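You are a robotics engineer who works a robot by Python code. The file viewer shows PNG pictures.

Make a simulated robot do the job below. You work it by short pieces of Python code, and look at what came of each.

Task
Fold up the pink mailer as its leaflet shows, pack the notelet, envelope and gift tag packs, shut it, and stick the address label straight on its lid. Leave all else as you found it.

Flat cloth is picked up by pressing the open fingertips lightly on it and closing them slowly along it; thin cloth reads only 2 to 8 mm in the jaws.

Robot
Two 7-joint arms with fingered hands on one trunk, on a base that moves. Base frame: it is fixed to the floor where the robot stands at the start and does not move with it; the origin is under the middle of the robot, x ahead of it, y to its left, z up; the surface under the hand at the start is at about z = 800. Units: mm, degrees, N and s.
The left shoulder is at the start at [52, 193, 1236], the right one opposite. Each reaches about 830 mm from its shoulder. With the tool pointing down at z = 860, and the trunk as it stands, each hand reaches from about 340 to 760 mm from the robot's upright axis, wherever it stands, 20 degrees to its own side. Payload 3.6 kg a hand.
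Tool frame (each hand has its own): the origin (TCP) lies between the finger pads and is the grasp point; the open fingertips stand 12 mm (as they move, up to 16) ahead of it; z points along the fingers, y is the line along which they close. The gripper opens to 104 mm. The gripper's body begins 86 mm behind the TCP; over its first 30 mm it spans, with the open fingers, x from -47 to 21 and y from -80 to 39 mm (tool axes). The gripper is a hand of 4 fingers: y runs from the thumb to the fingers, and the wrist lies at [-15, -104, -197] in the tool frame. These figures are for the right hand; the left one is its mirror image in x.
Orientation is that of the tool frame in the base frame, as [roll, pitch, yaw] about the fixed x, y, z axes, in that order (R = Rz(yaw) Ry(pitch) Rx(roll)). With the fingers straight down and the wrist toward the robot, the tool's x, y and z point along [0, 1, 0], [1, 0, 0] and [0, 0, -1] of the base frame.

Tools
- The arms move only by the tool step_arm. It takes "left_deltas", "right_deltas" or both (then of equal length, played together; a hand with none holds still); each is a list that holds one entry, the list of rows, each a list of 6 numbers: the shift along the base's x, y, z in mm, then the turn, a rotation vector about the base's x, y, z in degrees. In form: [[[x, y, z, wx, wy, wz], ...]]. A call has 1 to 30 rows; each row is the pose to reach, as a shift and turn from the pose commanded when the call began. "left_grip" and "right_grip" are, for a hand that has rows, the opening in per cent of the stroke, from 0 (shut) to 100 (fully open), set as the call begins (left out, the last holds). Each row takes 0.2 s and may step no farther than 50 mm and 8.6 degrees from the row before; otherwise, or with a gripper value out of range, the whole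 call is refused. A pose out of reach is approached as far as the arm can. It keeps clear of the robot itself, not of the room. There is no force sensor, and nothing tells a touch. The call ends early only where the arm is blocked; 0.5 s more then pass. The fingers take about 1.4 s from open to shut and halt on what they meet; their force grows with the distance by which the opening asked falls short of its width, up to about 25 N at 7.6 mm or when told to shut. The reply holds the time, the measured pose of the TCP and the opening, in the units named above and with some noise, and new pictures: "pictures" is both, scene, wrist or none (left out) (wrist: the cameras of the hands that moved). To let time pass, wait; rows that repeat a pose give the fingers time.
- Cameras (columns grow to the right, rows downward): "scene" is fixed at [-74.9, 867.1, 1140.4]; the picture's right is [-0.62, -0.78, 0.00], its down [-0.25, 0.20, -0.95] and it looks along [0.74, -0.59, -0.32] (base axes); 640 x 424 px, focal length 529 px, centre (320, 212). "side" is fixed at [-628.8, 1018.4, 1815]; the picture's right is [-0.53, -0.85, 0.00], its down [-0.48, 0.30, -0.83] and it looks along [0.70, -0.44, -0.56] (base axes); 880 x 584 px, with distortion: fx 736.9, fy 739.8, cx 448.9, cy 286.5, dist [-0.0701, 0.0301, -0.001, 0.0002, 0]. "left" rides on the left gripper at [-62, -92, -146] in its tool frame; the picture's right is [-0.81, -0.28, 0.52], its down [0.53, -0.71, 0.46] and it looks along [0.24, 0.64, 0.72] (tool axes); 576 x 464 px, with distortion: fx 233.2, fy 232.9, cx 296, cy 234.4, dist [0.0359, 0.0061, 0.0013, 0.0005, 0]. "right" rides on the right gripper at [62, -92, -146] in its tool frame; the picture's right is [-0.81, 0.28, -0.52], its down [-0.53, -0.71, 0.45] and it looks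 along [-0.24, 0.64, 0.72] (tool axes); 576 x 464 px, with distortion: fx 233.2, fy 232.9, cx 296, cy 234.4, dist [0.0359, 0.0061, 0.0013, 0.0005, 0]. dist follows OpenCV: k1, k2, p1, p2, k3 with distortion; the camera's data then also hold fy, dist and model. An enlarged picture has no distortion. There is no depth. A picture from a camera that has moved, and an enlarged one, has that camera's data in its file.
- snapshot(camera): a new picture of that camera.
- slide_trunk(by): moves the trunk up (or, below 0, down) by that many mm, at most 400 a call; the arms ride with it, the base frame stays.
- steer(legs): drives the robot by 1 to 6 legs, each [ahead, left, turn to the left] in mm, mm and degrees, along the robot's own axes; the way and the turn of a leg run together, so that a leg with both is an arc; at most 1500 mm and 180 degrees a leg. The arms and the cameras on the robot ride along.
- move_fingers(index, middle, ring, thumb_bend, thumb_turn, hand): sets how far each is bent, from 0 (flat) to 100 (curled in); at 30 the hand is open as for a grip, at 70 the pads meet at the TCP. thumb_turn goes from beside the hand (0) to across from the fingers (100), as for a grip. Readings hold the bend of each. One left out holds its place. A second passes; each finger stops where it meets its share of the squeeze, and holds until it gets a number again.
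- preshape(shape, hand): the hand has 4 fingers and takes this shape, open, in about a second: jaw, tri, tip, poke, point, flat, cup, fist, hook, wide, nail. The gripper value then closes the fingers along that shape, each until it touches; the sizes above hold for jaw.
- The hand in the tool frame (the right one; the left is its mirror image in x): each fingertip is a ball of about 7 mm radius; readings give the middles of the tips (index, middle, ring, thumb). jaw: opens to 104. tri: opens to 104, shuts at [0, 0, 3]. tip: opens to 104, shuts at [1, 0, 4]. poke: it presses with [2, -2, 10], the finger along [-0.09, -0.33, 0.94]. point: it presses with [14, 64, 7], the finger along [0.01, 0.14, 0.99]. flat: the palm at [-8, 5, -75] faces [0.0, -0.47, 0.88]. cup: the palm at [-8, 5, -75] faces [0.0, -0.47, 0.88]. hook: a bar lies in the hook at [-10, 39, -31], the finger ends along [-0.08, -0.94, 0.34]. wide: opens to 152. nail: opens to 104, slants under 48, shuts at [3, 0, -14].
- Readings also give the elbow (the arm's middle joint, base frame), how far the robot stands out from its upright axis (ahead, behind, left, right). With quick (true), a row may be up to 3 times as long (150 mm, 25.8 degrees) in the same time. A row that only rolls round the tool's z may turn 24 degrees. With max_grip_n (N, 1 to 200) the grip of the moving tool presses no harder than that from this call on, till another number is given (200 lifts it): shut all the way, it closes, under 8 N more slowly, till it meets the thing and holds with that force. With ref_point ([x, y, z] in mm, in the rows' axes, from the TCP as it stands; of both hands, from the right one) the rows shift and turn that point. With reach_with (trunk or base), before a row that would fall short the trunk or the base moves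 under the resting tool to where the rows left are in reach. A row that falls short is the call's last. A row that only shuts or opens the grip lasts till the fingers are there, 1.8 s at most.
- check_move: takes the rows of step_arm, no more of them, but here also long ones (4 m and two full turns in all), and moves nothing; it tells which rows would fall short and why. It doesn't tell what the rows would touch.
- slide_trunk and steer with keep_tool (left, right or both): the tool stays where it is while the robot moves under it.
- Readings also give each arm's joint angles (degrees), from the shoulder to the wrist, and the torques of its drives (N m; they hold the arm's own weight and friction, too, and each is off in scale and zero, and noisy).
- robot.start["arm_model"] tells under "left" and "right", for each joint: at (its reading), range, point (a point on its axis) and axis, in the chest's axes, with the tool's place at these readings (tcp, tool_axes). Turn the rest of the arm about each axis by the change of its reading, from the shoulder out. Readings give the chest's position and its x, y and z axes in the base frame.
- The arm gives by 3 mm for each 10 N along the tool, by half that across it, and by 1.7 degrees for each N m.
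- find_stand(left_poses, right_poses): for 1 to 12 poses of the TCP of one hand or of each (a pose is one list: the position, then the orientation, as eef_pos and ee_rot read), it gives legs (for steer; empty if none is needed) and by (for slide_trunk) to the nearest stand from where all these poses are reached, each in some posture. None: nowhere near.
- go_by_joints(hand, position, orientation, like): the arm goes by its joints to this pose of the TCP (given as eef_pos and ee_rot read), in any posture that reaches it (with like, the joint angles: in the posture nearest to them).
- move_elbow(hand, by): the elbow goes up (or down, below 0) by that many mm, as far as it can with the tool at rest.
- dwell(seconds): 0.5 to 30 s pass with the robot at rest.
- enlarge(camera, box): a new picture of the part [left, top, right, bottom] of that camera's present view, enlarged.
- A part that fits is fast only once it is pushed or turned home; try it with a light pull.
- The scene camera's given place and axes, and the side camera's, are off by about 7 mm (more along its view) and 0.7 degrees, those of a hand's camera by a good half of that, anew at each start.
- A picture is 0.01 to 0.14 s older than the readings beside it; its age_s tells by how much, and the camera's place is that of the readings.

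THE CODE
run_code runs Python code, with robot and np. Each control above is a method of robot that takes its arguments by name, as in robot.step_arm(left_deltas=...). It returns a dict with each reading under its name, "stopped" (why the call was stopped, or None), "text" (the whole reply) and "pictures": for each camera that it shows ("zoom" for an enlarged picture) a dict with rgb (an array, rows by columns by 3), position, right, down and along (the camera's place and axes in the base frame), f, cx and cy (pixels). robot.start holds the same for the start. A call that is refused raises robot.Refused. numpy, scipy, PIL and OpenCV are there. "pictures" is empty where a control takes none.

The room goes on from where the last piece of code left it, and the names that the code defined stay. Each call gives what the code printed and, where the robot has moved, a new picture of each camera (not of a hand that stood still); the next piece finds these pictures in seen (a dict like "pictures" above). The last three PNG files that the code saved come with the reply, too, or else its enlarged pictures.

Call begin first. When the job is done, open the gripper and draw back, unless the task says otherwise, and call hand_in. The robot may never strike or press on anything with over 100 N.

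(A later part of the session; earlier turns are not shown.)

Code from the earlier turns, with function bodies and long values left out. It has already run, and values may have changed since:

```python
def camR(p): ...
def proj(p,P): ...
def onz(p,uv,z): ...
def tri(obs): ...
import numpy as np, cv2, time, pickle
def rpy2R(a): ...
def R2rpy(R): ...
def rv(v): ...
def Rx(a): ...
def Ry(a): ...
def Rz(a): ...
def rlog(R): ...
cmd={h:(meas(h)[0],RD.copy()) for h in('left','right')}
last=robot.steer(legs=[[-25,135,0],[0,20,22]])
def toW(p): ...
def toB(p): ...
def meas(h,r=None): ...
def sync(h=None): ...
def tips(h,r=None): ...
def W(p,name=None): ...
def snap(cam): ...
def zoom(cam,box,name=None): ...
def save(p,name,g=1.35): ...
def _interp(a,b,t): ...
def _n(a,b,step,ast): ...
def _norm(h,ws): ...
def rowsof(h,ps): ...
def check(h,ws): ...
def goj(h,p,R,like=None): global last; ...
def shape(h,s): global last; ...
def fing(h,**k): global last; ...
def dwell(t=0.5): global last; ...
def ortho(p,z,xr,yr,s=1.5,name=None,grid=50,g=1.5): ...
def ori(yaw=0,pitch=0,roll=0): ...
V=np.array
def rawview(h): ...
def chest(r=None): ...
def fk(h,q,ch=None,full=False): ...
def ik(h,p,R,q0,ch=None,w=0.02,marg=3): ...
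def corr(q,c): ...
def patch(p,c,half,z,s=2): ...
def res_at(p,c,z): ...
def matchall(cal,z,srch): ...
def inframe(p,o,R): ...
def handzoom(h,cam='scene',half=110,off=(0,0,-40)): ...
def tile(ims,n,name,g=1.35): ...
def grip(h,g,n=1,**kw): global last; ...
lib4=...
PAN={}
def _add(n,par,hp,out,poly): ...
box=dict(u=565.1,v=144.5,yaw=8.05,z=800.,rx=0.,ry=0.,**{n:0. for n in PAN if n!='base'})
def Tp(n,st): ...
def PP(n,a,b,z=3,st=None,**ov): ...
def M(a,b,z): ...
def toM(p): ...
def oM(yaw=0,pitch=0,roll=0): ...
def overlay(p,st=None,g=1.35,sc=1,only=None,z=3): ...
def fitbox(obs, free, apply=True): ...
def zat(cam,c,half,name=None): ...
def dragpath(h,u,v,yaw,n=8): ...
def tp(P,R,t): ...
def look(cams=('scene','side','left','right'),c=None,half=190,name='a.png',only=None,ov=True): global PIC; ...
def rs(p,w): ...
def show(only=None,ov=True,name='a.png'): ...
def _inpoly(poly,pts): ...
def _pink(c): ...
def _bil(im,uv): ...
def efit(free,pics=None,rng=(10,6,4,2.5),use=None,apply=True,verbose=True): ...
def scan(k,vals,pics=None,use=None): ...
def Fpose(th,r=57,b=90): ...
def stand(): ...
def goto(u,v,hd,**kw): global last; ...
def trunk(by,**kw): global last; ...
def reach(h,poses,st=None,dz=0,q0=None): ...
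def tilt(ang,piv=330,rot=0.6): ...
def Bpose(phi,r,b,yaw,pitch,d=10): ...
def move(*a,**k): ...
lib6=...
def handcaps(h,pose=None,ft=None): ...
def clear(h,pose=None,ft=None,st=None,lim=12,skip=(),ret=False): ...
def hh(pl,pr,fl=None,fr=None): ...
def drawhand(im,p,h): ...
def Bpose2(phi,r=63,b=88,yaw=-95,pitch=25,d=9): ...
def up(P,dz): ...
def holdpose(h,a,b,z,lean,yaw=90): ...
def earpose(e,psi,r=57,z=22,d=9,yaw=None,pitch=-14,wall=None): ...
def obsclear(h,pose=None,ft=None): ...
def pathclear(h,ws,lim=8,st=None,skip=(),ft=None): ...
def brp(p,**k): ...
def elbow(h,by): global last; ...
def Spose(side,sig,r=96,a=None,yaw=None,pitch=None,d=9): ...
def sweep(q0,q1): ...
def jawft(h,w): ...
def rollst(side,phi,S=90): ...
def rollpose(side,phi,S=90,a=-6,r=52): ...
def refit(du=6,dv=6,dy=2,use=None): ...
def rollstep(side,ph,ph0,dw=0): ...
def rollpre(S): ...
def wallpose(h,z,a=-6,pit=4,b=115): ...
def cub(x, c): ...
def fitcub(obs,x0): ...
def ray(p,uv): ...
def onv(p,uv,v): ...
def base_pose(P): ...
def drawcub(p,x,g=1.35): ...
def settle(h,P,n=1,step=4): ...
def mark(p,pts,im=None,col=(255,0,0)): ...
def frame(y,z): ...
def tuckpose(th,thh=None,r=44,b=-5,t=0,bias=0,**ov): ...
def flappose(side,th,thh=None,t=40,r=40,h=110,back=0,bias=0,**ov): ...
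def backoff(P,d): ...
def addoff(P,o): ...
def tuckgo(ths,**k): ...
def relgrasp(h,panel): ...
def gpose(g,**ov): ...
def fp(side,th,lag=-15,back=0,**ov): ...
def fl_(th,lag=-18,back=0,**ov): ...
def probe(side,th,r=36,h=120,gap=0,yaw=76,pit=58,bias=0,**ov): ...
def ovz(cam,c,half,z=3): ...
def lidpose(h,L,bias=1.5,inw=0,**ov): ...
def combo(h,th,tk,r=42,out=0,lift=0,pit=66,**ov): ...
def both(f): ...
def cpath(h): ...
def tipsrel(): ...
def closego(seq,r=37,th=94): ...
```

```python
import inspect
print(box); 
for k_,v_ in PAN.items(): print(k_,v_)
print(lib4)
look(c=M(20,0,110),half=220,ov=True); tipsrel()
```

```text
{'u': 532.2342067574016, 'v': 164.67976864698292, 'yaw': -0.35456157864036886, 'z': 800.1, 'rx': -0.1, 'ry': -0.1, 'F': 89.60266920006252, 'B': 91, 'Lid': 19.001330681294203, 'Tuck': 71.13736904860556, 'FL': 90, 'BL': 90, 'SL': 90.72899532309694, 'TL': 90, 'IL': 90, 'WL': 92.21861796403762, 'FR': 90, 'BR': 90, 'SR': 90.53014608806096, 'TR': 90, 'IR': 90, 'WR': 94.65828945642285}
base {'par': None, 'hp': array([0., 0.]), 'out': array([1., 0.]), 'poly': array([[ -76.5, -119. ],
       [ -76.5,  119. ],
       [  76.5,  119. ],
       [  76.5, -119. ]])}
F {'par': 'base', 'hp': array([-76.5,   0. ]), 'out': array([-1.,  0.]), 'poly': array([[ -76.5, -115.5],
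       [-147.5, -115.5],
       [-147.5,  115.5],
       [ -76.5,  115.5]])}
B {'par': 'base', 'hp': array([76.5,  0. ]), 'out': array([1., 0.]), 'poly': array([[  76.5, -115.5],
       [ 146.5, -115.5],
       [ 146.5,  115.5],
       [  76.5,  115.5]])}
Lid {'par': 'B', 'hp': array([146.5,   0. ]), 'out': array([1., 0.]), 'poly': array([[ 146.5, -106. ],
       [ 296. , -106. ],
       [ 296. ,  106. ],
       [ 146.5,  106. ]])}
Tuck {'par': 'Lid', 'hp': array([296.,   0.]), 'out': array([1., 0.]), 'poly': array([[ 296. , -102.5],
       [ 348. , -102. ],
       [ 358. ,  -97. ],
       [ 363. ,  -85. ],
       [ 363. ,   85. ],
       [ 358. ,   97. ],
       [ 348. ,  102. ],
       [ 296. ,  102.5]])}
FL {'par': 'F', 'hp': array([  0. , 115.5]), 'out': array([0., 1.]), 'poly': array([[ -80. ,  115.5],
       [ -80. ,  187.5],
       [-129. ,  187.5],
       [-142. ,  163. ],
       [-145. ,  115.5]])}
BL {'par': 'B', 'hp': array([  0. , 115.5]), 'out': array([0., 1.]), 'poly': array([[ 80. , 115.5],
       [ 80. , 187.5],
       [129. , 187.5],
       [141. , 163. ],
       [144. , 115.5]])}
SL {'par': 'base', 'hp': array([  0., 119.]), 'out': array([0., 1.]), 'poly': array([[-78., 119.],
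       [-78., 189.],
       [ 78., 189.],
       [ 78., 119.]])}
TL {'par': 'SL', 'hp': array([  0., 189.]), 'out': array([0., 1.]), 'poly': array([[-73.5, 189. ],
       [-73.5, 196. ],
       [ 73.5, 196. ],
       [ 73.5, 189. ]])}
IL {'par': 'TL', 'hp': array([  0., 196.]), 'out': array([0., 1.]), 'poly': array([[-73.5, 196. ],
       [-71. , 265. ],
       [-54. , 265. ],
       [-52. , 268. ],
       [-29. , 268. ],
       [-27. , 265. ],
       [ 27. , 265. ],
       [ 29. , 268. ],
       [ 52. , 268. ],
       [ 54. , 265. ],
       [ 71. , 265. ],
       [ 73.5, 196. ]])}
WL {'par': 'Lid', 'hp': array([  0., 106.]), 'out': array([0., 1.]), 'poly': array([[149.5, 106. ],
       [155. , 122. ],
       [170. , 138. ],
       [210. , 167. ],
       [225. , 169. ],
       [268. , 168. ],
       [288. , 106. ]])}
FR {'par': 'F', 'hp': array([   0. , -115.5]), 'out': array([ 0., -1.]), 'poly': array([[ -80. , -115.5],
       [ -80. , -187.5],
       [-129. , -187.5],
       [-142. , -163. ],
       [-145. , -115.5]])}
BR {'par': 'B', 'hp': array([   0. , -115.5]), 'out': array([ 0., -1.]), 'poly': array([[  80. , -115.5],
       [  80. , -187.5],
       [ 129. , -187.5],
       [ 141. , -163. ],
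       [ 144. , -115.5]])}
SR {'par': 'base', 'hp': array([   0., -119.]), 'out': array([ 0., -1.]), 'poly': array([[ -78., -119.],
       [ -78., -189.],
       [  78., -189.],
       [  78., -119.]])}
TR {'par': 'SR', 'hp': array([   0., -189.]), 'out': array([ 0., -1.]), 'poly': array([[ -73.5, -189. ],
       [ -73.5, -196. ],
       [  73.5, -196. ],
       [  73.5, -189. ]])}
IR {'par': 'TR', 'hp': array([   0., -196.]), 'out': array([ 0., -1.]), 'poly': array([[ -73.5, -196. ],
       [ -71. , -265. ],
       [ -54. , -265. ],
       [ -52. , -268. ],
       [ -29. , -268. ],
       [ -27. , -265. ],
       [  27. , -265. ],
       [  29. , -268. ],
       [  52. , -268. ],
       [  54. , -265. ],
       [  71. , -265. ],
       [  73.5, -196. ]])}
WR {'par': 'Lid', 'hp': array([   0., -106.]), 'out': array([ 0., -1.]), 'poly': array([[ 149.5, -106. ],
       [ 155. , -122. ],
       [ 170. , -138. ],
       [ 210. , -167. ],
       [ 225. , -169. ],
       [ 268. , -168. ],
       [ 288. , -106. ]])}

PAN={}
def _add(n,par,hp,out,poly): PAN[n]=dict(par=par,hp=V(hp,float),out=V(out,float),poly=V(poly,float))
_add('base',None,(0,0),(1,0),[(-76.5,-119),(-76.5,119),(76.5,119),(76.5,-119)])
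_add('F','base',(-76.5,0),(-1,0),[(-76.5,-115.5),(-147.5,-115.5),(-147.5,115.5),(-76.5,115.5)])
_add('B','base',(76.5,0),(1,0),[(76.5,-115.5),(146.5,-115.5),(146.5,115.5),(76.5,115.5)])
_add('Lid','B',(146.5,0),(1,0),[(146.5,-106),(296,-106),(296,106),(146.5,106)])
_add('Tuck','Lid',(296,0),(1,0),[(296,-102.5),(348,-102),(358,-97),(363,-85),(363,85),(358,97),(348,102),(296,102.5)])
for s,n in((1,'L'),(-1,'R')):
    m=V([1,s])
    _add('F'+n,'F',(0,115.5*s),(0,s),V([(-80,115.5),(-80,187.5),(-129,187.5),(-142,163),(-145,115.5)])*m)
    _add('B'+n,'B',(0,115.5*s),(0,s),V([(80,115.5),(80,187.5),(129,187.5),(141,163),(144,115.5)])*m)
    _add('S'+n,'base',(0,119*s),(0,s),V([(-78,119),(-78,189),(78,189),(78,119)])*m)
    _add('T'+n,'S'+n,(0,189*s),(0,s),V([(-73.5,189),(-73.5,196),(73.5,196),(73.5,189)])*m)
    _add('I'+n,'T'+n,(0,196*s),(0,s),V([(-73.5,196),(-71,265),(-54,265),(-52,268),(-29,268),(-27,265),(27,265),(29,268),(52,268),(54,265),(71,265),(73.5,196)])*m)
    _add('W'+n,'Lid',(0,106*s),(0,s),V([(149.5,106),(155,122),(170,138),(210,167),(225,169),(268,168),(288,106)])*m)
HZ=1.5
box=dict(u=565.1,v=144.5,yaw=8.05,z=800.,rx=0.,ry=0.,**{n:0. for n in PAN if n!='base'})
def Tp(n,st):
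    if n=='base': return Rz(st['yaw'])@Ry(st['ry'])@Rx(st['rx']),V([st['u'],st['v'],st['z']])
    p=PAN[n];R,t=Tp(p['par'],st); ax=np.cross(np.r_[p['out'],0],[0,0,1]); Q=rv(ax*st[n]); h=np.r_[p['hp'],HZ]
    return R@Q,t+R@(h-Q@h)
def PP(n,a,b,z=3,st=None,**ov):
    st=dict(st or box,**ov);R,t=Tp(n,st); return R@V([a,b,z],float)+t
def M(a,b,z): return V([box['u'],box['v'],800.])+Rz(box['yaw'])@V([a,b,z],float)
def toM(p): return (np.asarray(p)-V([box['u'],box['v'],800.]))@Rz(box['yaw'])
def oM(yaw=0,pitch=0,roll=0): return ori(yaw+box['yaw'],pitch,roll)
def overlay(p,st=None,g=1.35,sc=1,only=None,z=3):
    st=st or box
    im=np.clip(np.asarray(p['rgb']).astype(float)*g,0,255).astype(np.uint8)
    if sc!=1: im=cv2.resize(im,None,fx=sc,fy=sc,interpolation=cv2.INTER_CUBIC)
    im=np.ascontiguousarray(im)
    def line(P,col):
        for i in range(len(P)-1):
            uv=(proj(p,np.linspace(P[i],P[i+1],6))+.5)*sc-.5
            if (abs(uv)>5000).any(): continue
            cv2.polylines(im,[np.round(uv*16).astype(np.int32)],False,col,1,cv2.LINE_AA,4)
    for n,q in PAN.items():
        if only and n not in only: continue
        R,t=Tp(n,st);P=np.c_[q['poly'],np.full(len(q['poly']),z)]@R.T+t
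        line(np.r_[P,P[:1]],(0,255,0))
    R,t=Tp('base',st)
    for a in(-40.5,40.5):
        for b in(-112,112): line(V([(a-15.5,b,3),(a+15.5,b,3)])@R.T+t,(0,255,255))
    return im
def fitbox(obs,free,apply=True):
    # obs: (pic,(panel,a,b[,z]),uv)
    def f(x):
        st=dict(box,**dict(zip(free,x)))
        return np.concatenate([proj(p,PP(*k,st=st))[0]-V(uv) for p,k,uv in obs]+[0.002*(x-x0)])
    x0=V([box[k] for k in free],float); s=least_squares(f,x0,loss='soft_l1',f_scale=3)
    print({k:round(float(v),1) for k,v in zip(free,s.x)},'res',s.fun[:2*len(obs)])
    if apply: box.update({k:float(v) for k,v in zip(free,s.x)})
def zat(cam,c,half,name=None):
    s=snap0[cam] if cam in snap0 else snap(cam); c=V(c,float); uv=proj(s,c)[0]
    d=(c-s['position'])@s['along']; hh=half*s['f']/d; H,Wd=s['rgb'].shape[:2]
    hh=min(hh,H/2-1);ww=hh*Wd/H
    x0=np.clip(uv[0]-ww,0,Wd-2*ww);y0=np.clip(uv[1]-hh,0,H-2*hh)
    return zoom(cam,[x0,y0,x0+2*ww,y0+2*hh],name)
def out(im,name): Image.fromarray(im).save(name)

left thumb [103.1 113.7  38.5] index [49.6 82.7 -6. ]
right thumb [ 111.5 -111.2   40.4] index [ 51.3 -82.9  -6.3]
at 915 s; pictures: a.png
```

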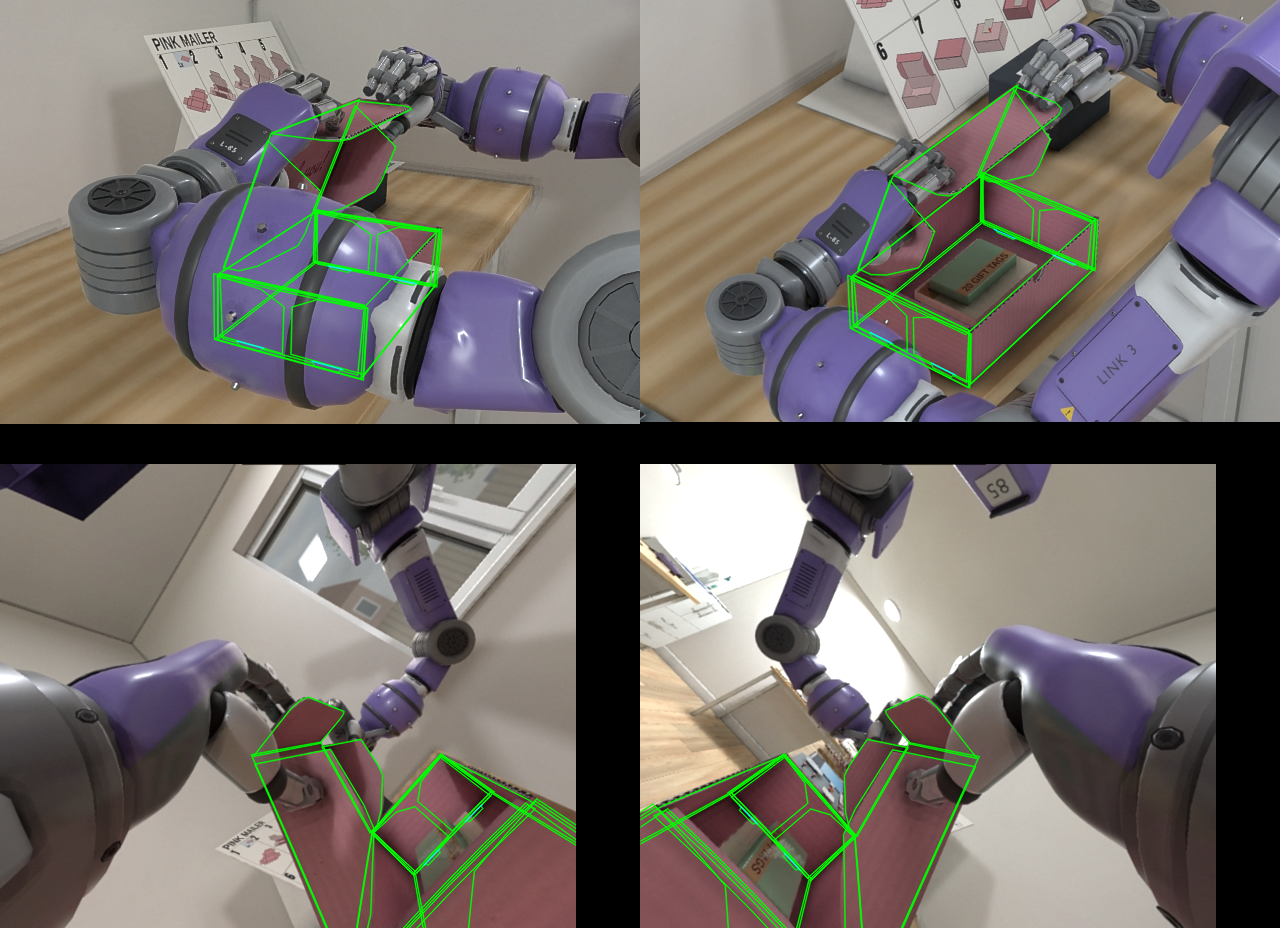

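```python
closego([(25,72),(30,73),(35,73)])
look(c=M(20,0,100),half=200,ov=False); scan('Lid',np.arange(24,42,1.),use=['Lid','WL','WR']); efit(['Lid','Tuck','WL','WR'],use=['Lid','Tuck','WL','WR']); tipsrel(); show(ov=False,name='b.png'); show()
```

```text
left at [496.7 265.9 960.8] err [ 1.2  1.4 -0.9] [-0.1  0.4  0.2] w 53.8 J [ 37  23  -5  78 -55  97  58]
right at [493.5  64.1 965.4] err [0.5 0.1 1.6] [-0.1  0.   0.3] w 61.2 J [  36   24   -5   80  125  -96 -121]
Lid [(73, 34.2), (73, 33.8), (72, 34.1), (70, 34.1)]
{'Lid': 33.5, 'Tuck': 75.6, 'WL': 95.4, 'WR': 90.9} {'Tuck': '90/98', 'WL': '24/44', 'WR': '36/52', 'Lid': '2/2'}
left thumb [103.5 112.   41.6] index [49.2 82.8 -3.8]
right thumb [ 104.7 -114.3   40.3] index [ 51.4 -82.5  -9.8]
at 917 s; pictures: scene, right, left, side, b.png, a.png
```

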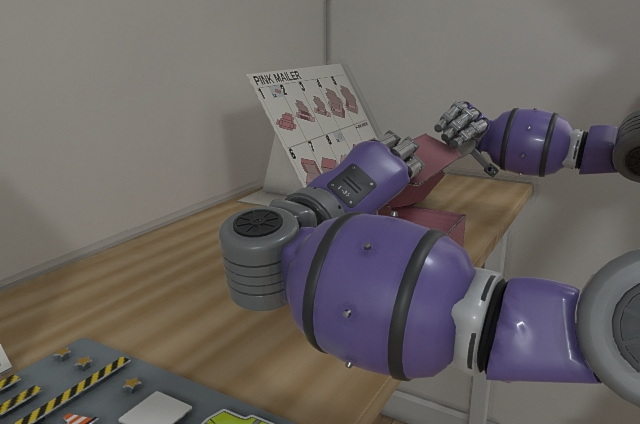

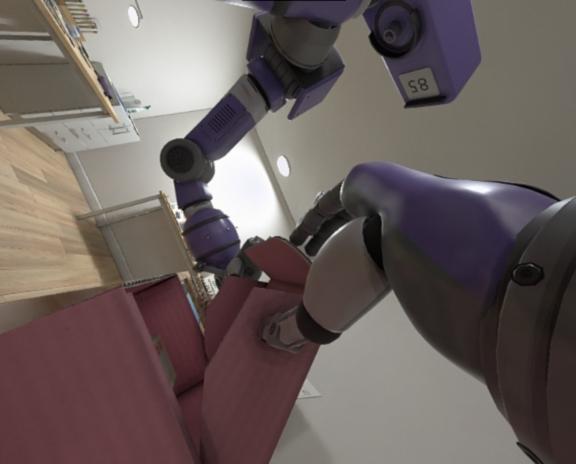

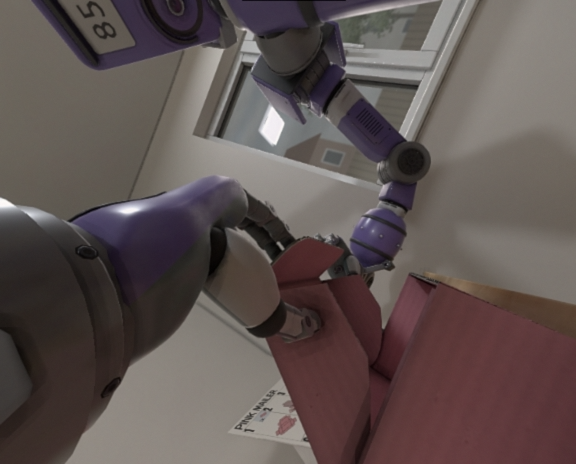

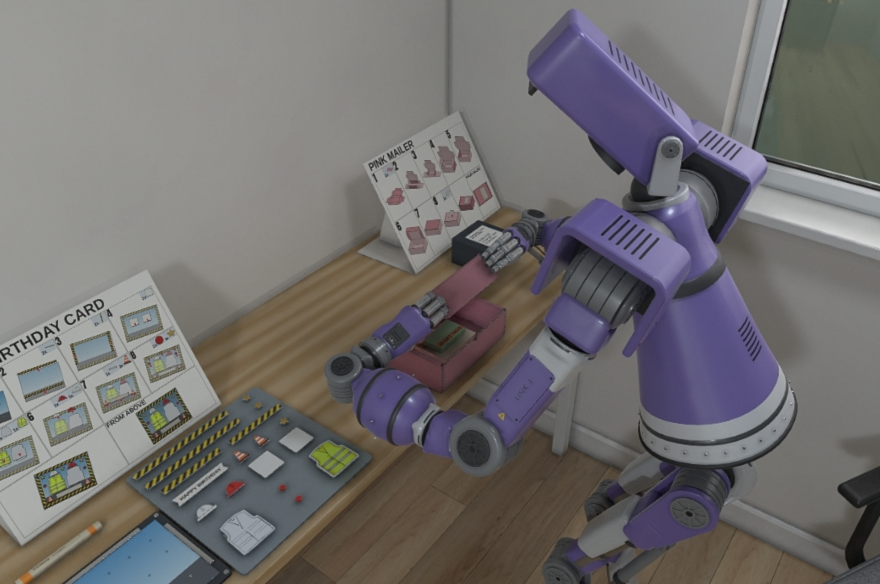

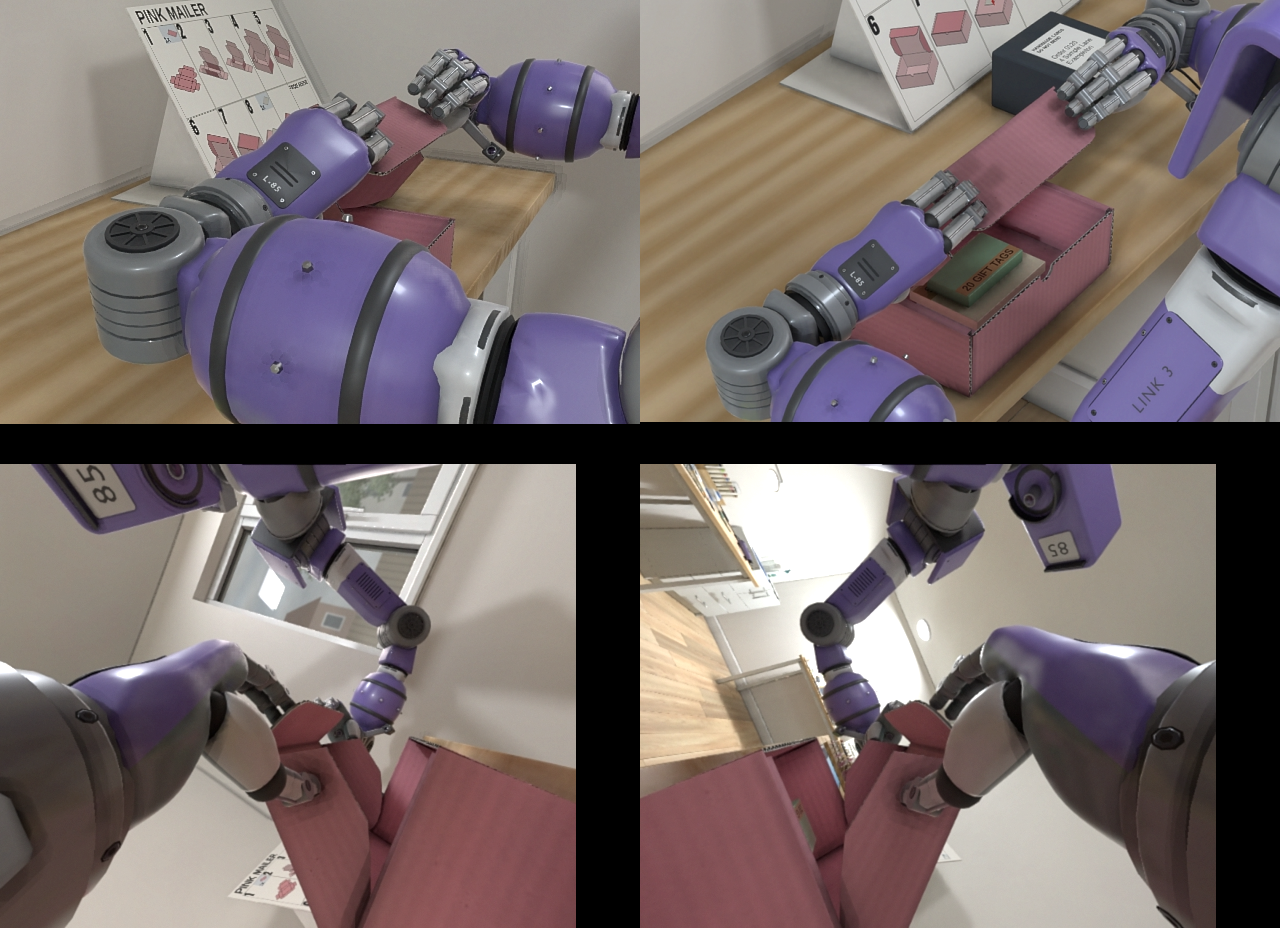

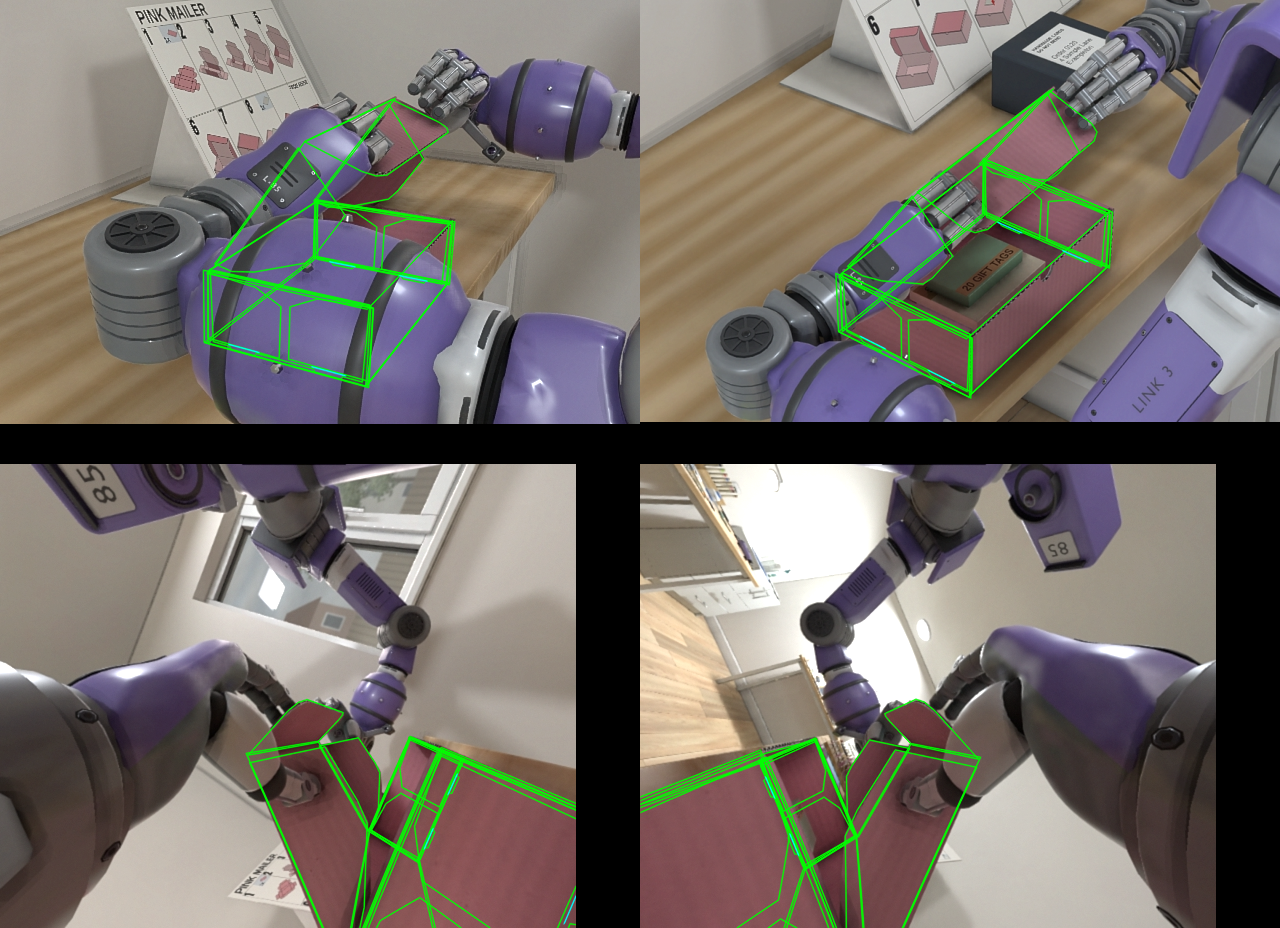

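```python
for L_ in (40,46,52,56):
    st_=dict(box,Lid=L_,Tuck=75,WL=94,WR=94)
    for h_ in('left','right'):
        P_=combo(h_,94,75,r=37,Lid=L_)
        print(L_,h_,toM(tp(P_[0],P_[1],V(last[h_+'_fingertips'])[3]) if False else P_[0]+P_[1]@V(last[h_+'_fingertips'],float)[3]).round(), clear(h_,P_,st=st_,lim=15,skip=('Lid','Tuck','WL','WR')))
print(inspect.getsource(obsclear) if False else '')
print(last['left_fingertips'],last['right_fingertips'])
```

```text
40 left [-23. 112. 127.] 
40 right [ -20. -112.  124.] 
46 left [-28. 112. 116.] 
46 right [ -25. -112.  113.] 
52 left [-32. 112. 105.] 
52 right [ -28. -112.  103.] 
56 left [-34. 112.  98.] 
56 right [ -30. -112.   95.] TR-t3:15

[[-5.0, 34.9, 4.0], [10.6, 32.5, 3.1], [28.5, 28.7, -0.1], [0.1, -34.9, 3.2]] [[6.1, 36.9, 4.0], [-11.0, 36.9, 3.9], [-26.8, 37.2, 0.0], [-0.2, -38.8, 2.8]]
at 917 s; pictures: none, as the robot has not moved
```

```python
closego([(39,75),(43,75),(47,75)],th=93)
look(c=M(0,0,90),half=190,ov=False); scan('Lid',np.arange(38,54,1.),use=['Lid','WL','WR','Tuck']); efit(['Lid','Tuck','WL','WR'],use=['Lid','Tuck','WL','WR']); tipsrel(); show(ov=False,name='b.png'); show()
```

```text
left at [480.7 267.5 937. ] err [1.5 1.  0.2] [0.  0.2 0.1] w 55.7 J [ 34  23  -4  78 -58 100  44]
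right at [479.4  65.4 936.8] err [ 0.4 -0.5  0.8] [ 0.4  0.1 -0.2] w 60.7 J [  33   22   -4   80  122  -99 -136]
Lid [(130, 45.0), (129, 45.0), (128, 45.0), (128, 44.9)]
{'Lid': 45.0, 'Tuck': 76.0, 'WL': 96.1, 'WR': 90.0} {'Tuck': '86/97', 'WL': '27/34', 'Lid': '1/2', 'WR': '17/23'}
left thumb [104.  114.5  41.5] index [51.5 84.1 -4.9]
right thumb [ 100.2 -113.    41.8] index [ 52.1 -81.2  -5.9]
at 919 s; pictures: scene, right, left, side, b.png, a.png
```

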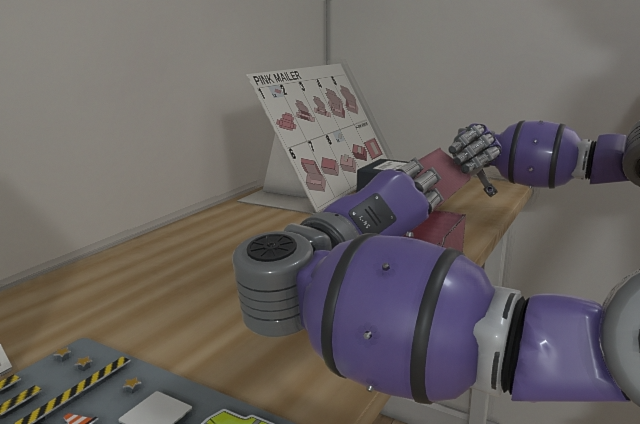

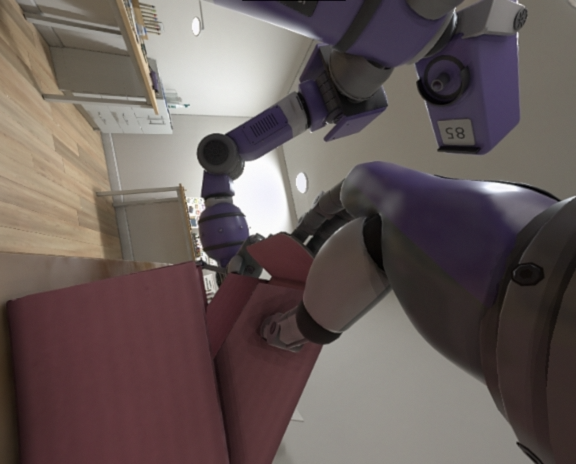

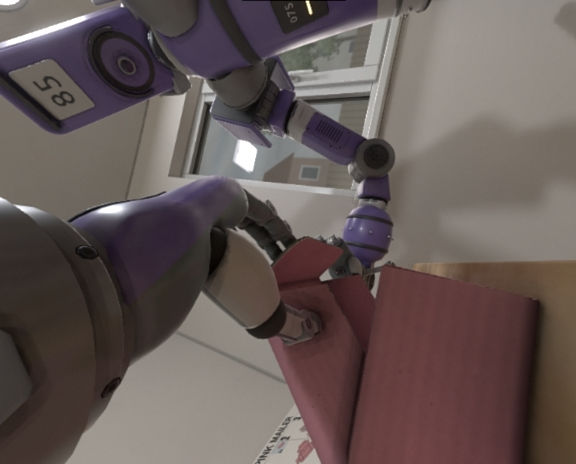

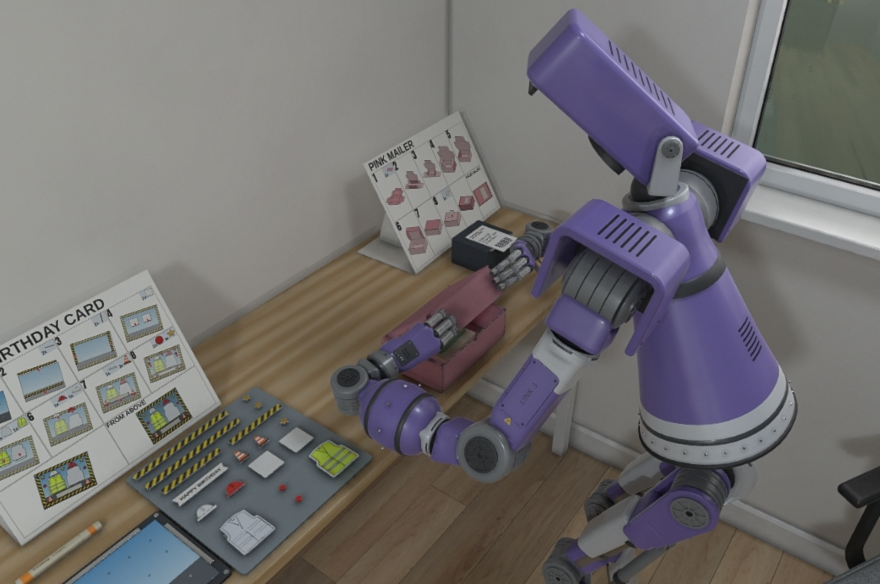

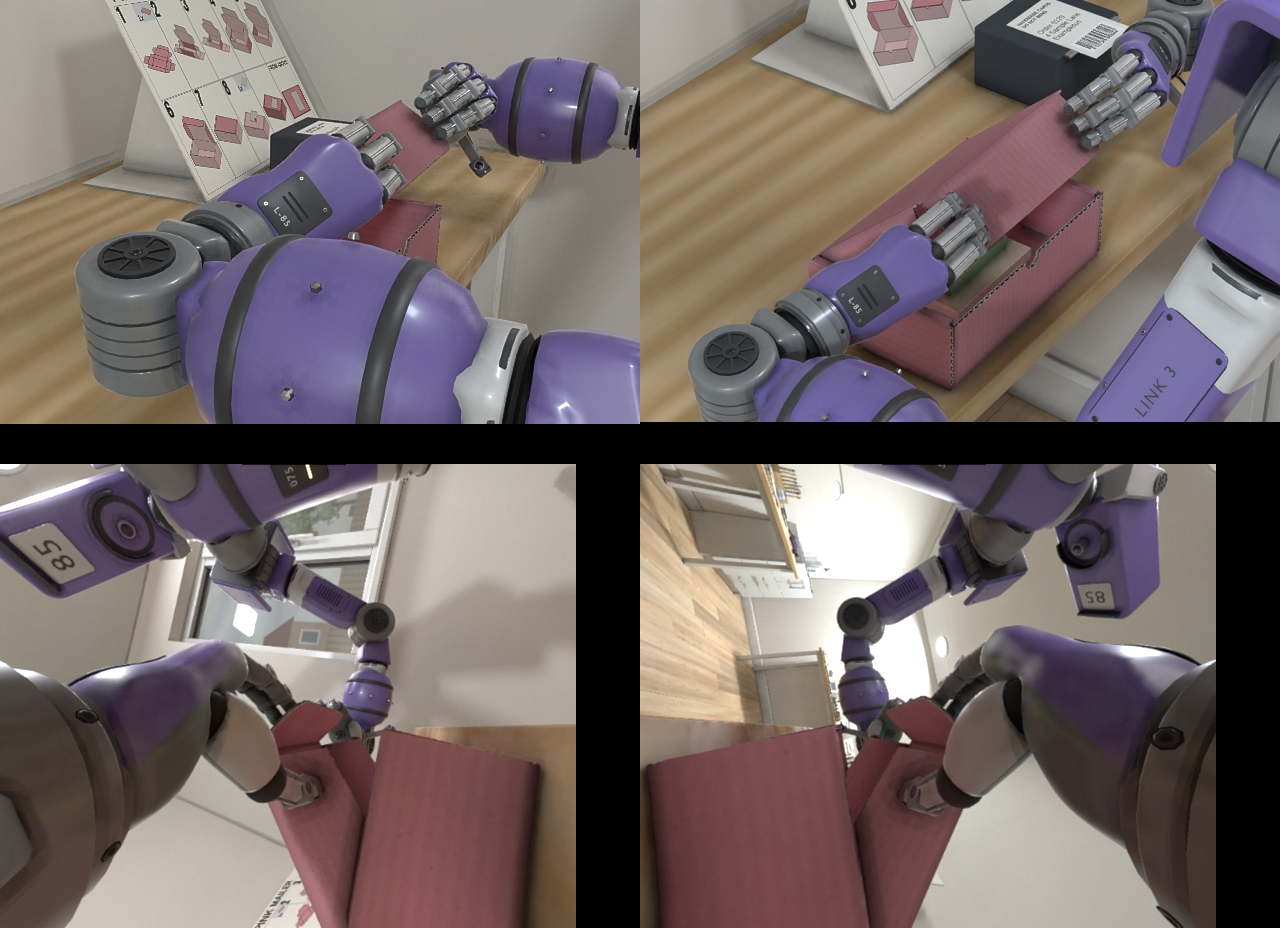

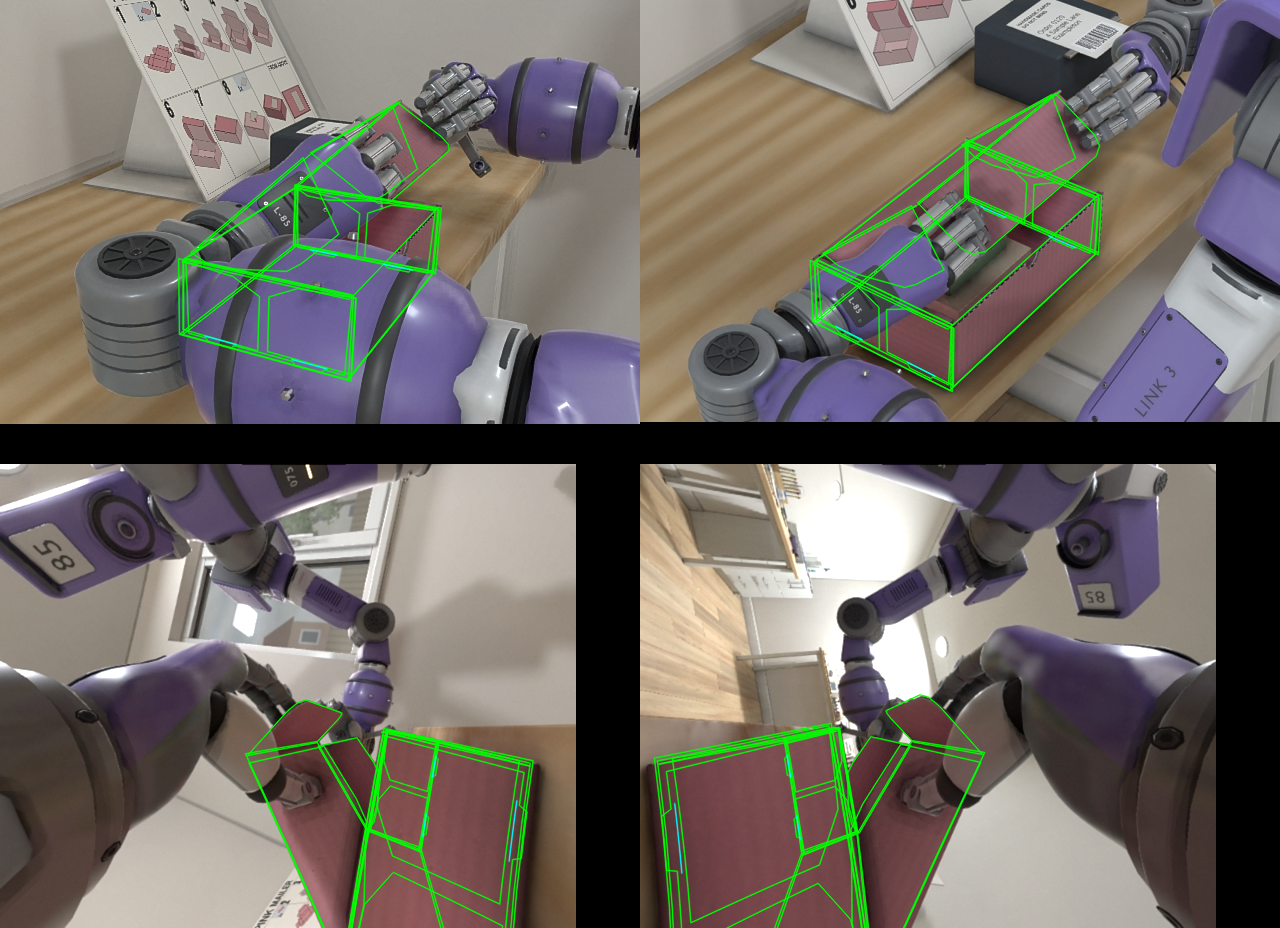

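```python
for h_ in('left','right'):
    P_=combo(h_,93,76,r=33,Lid=56); 
    c_=P_[0]+P_[1]@V([62*(1 if h_=='right' else -1),-92,-146]); w_=P_[0]+P_[1]@V([-15*(1 if h_=='right' else -1),-104,-197])
    print(h_,'cam',toM(c_).round(),'wrist',toM(w_).round(),clear(h_,P_,st=dict(box,Lid=56),lim=30,skip=('Lid','Tuck','WL','WR')), obsclear(h_,P_))
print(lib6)
```

```text
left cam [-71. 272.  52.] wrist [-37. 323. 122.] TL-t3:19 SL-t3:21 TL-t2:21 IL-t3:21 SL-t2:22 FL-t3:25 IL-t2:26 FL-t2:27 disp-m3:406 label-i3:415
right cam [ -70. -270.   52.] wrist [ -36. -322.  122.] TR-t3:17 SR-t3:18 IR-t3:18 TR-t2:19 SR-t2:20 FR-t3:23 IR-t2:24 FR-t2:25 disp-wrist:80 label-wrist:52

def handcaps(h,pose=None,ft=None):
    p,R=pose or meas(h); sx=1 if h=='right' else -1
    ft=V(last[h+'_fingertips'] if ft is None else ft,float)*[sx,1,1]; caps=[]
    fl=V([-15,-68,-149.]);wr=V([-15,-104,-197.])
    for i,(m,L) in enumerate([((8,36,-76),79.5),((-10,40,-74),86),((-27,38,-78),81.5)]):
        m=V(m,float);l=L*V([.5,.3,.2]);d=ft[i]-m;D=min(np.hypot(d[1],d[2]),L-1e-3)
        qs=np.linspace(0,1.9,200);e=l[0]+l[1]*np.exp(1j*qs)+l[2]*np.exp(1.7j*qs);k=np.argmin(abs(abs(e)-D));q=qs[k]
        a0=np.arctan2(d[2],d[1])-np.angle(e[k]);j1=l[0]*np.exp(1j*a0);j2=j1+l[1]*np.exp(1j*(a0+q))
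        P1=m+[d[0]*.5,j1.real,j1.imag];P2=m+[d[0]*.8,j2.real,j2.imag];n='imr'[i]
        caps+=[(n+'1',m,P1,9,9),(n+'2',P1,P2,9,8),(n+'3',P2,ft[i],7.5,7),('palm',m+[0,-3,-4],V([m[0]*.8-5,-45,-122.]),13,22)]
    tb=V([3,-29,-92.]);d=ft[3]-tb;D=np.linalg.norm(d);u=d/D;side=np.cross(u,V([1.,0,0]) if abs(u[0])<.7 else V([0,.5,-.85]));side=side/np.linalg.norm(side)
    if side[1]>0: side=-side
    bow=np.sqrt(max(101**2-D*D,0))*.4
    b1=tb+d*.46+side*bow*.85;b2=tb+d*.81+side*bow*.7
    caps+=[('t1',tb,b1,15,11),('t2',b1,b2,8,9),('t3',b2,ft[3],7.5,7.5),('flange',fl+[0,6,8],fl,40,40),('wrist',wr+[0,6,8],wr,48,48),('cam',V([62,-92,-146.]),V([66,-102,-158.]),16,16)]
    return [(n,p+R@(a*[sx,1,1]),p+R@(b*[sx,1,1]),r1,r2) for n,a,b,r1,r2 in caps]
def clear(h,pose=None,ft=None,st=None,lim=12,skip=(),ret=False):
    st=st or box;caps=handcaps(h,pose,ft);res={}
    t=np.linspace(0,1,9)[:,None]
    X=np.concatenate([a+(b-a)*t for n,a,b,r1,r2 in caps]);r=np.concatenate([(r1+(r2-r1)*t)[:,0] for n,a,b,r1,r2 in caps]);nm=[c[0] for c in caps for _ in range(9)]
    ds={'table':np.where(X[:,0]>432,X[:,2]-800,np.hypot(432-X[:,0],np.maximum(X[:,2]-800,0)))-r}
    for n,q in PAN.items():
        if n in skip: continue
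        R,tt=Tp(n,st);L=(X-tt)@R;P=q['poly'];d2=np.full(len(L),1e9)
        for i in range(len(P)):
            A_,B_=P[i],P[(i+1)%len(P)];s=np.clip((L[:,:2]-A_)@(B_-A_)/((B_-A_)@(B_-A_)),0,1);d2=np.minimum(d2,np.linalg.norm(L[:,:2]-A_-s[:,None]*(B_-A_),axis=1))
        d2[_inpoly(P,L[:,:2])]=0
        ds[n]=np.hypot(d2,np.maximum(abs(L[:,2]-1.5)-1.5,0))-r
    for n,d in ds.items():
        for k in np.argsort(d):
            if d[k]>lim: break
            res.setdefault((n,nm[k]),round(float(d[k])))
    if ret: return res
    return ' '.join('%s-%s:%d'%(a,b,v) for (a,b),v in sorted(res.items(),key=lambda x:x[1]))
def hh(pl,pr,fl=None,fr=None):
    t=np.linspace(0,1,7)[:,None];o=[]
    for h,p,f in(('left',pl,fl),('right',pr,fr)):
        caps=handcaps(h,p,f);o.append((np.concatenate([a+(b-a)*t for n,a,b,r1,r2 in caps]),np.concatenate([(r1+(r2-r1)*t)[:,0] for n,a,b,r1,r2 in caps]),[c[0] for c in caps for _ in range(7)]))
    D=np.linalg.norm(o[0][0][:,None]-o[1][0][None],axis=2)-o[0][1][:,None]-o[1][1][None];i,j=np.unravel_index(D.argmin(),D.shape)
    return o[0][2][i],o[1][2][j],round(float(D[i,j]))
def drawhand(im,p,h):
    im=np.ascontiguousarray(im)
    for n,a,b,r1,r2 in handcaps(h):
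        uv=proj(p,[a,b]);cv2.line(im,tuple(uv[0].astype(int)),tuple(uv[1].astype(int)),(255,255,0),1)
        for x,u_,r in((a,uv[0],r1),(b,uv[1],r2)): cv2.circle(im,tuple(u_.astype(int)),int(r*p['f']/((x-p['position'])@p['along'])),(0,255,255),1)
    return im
at 919 s; pictures: none, as the robot has not moved
```

```python
closego([(50,76),(53,76),(56,76)],th=92,r=35)
look(c=M(0,0,80),half=190,ov=False); scan('Lid',np.arange(46,62,1.),use=['Lid','WL','WR','Tuck']); efit(['Lid','Tuck'],use=['Lid','Tuck','WL','WR']); tipsrel(); show(ov=False,name='b.png'); show()
```

```text
left at [474.7 268.  916.2] err [ 1.2  1.6 -0.1] [0.1 0.3 0.3] w 56.0 J [ 33  23  -6  76 -59 102  31]
right at [473.7  63.7 917. ] err [ 0.3 -1.5  1.1] [ 0.  -0.  -0.2] w 60.2 J [  32   22   -4   78  119 -102 -148]
Lid [(84, 52.3), (84, 52.3), (83, 52.3), (82, 52.3)]
{'Lid': 52.4, 'Tuck': 77.0} {'Tuck': '78/84', 'WL': '6/8', 'Lid': '0/1', 'WR': '3/5'}
left thumb [ 99.1 115.3  42.1] index [53.5 84.5 -1.6]
right thumb [  97.3 -114.9   42. ] index [ 53.  -82.   -2.5]
at 920 s; pictures: scene, right, left, side, b.png, a.png
```

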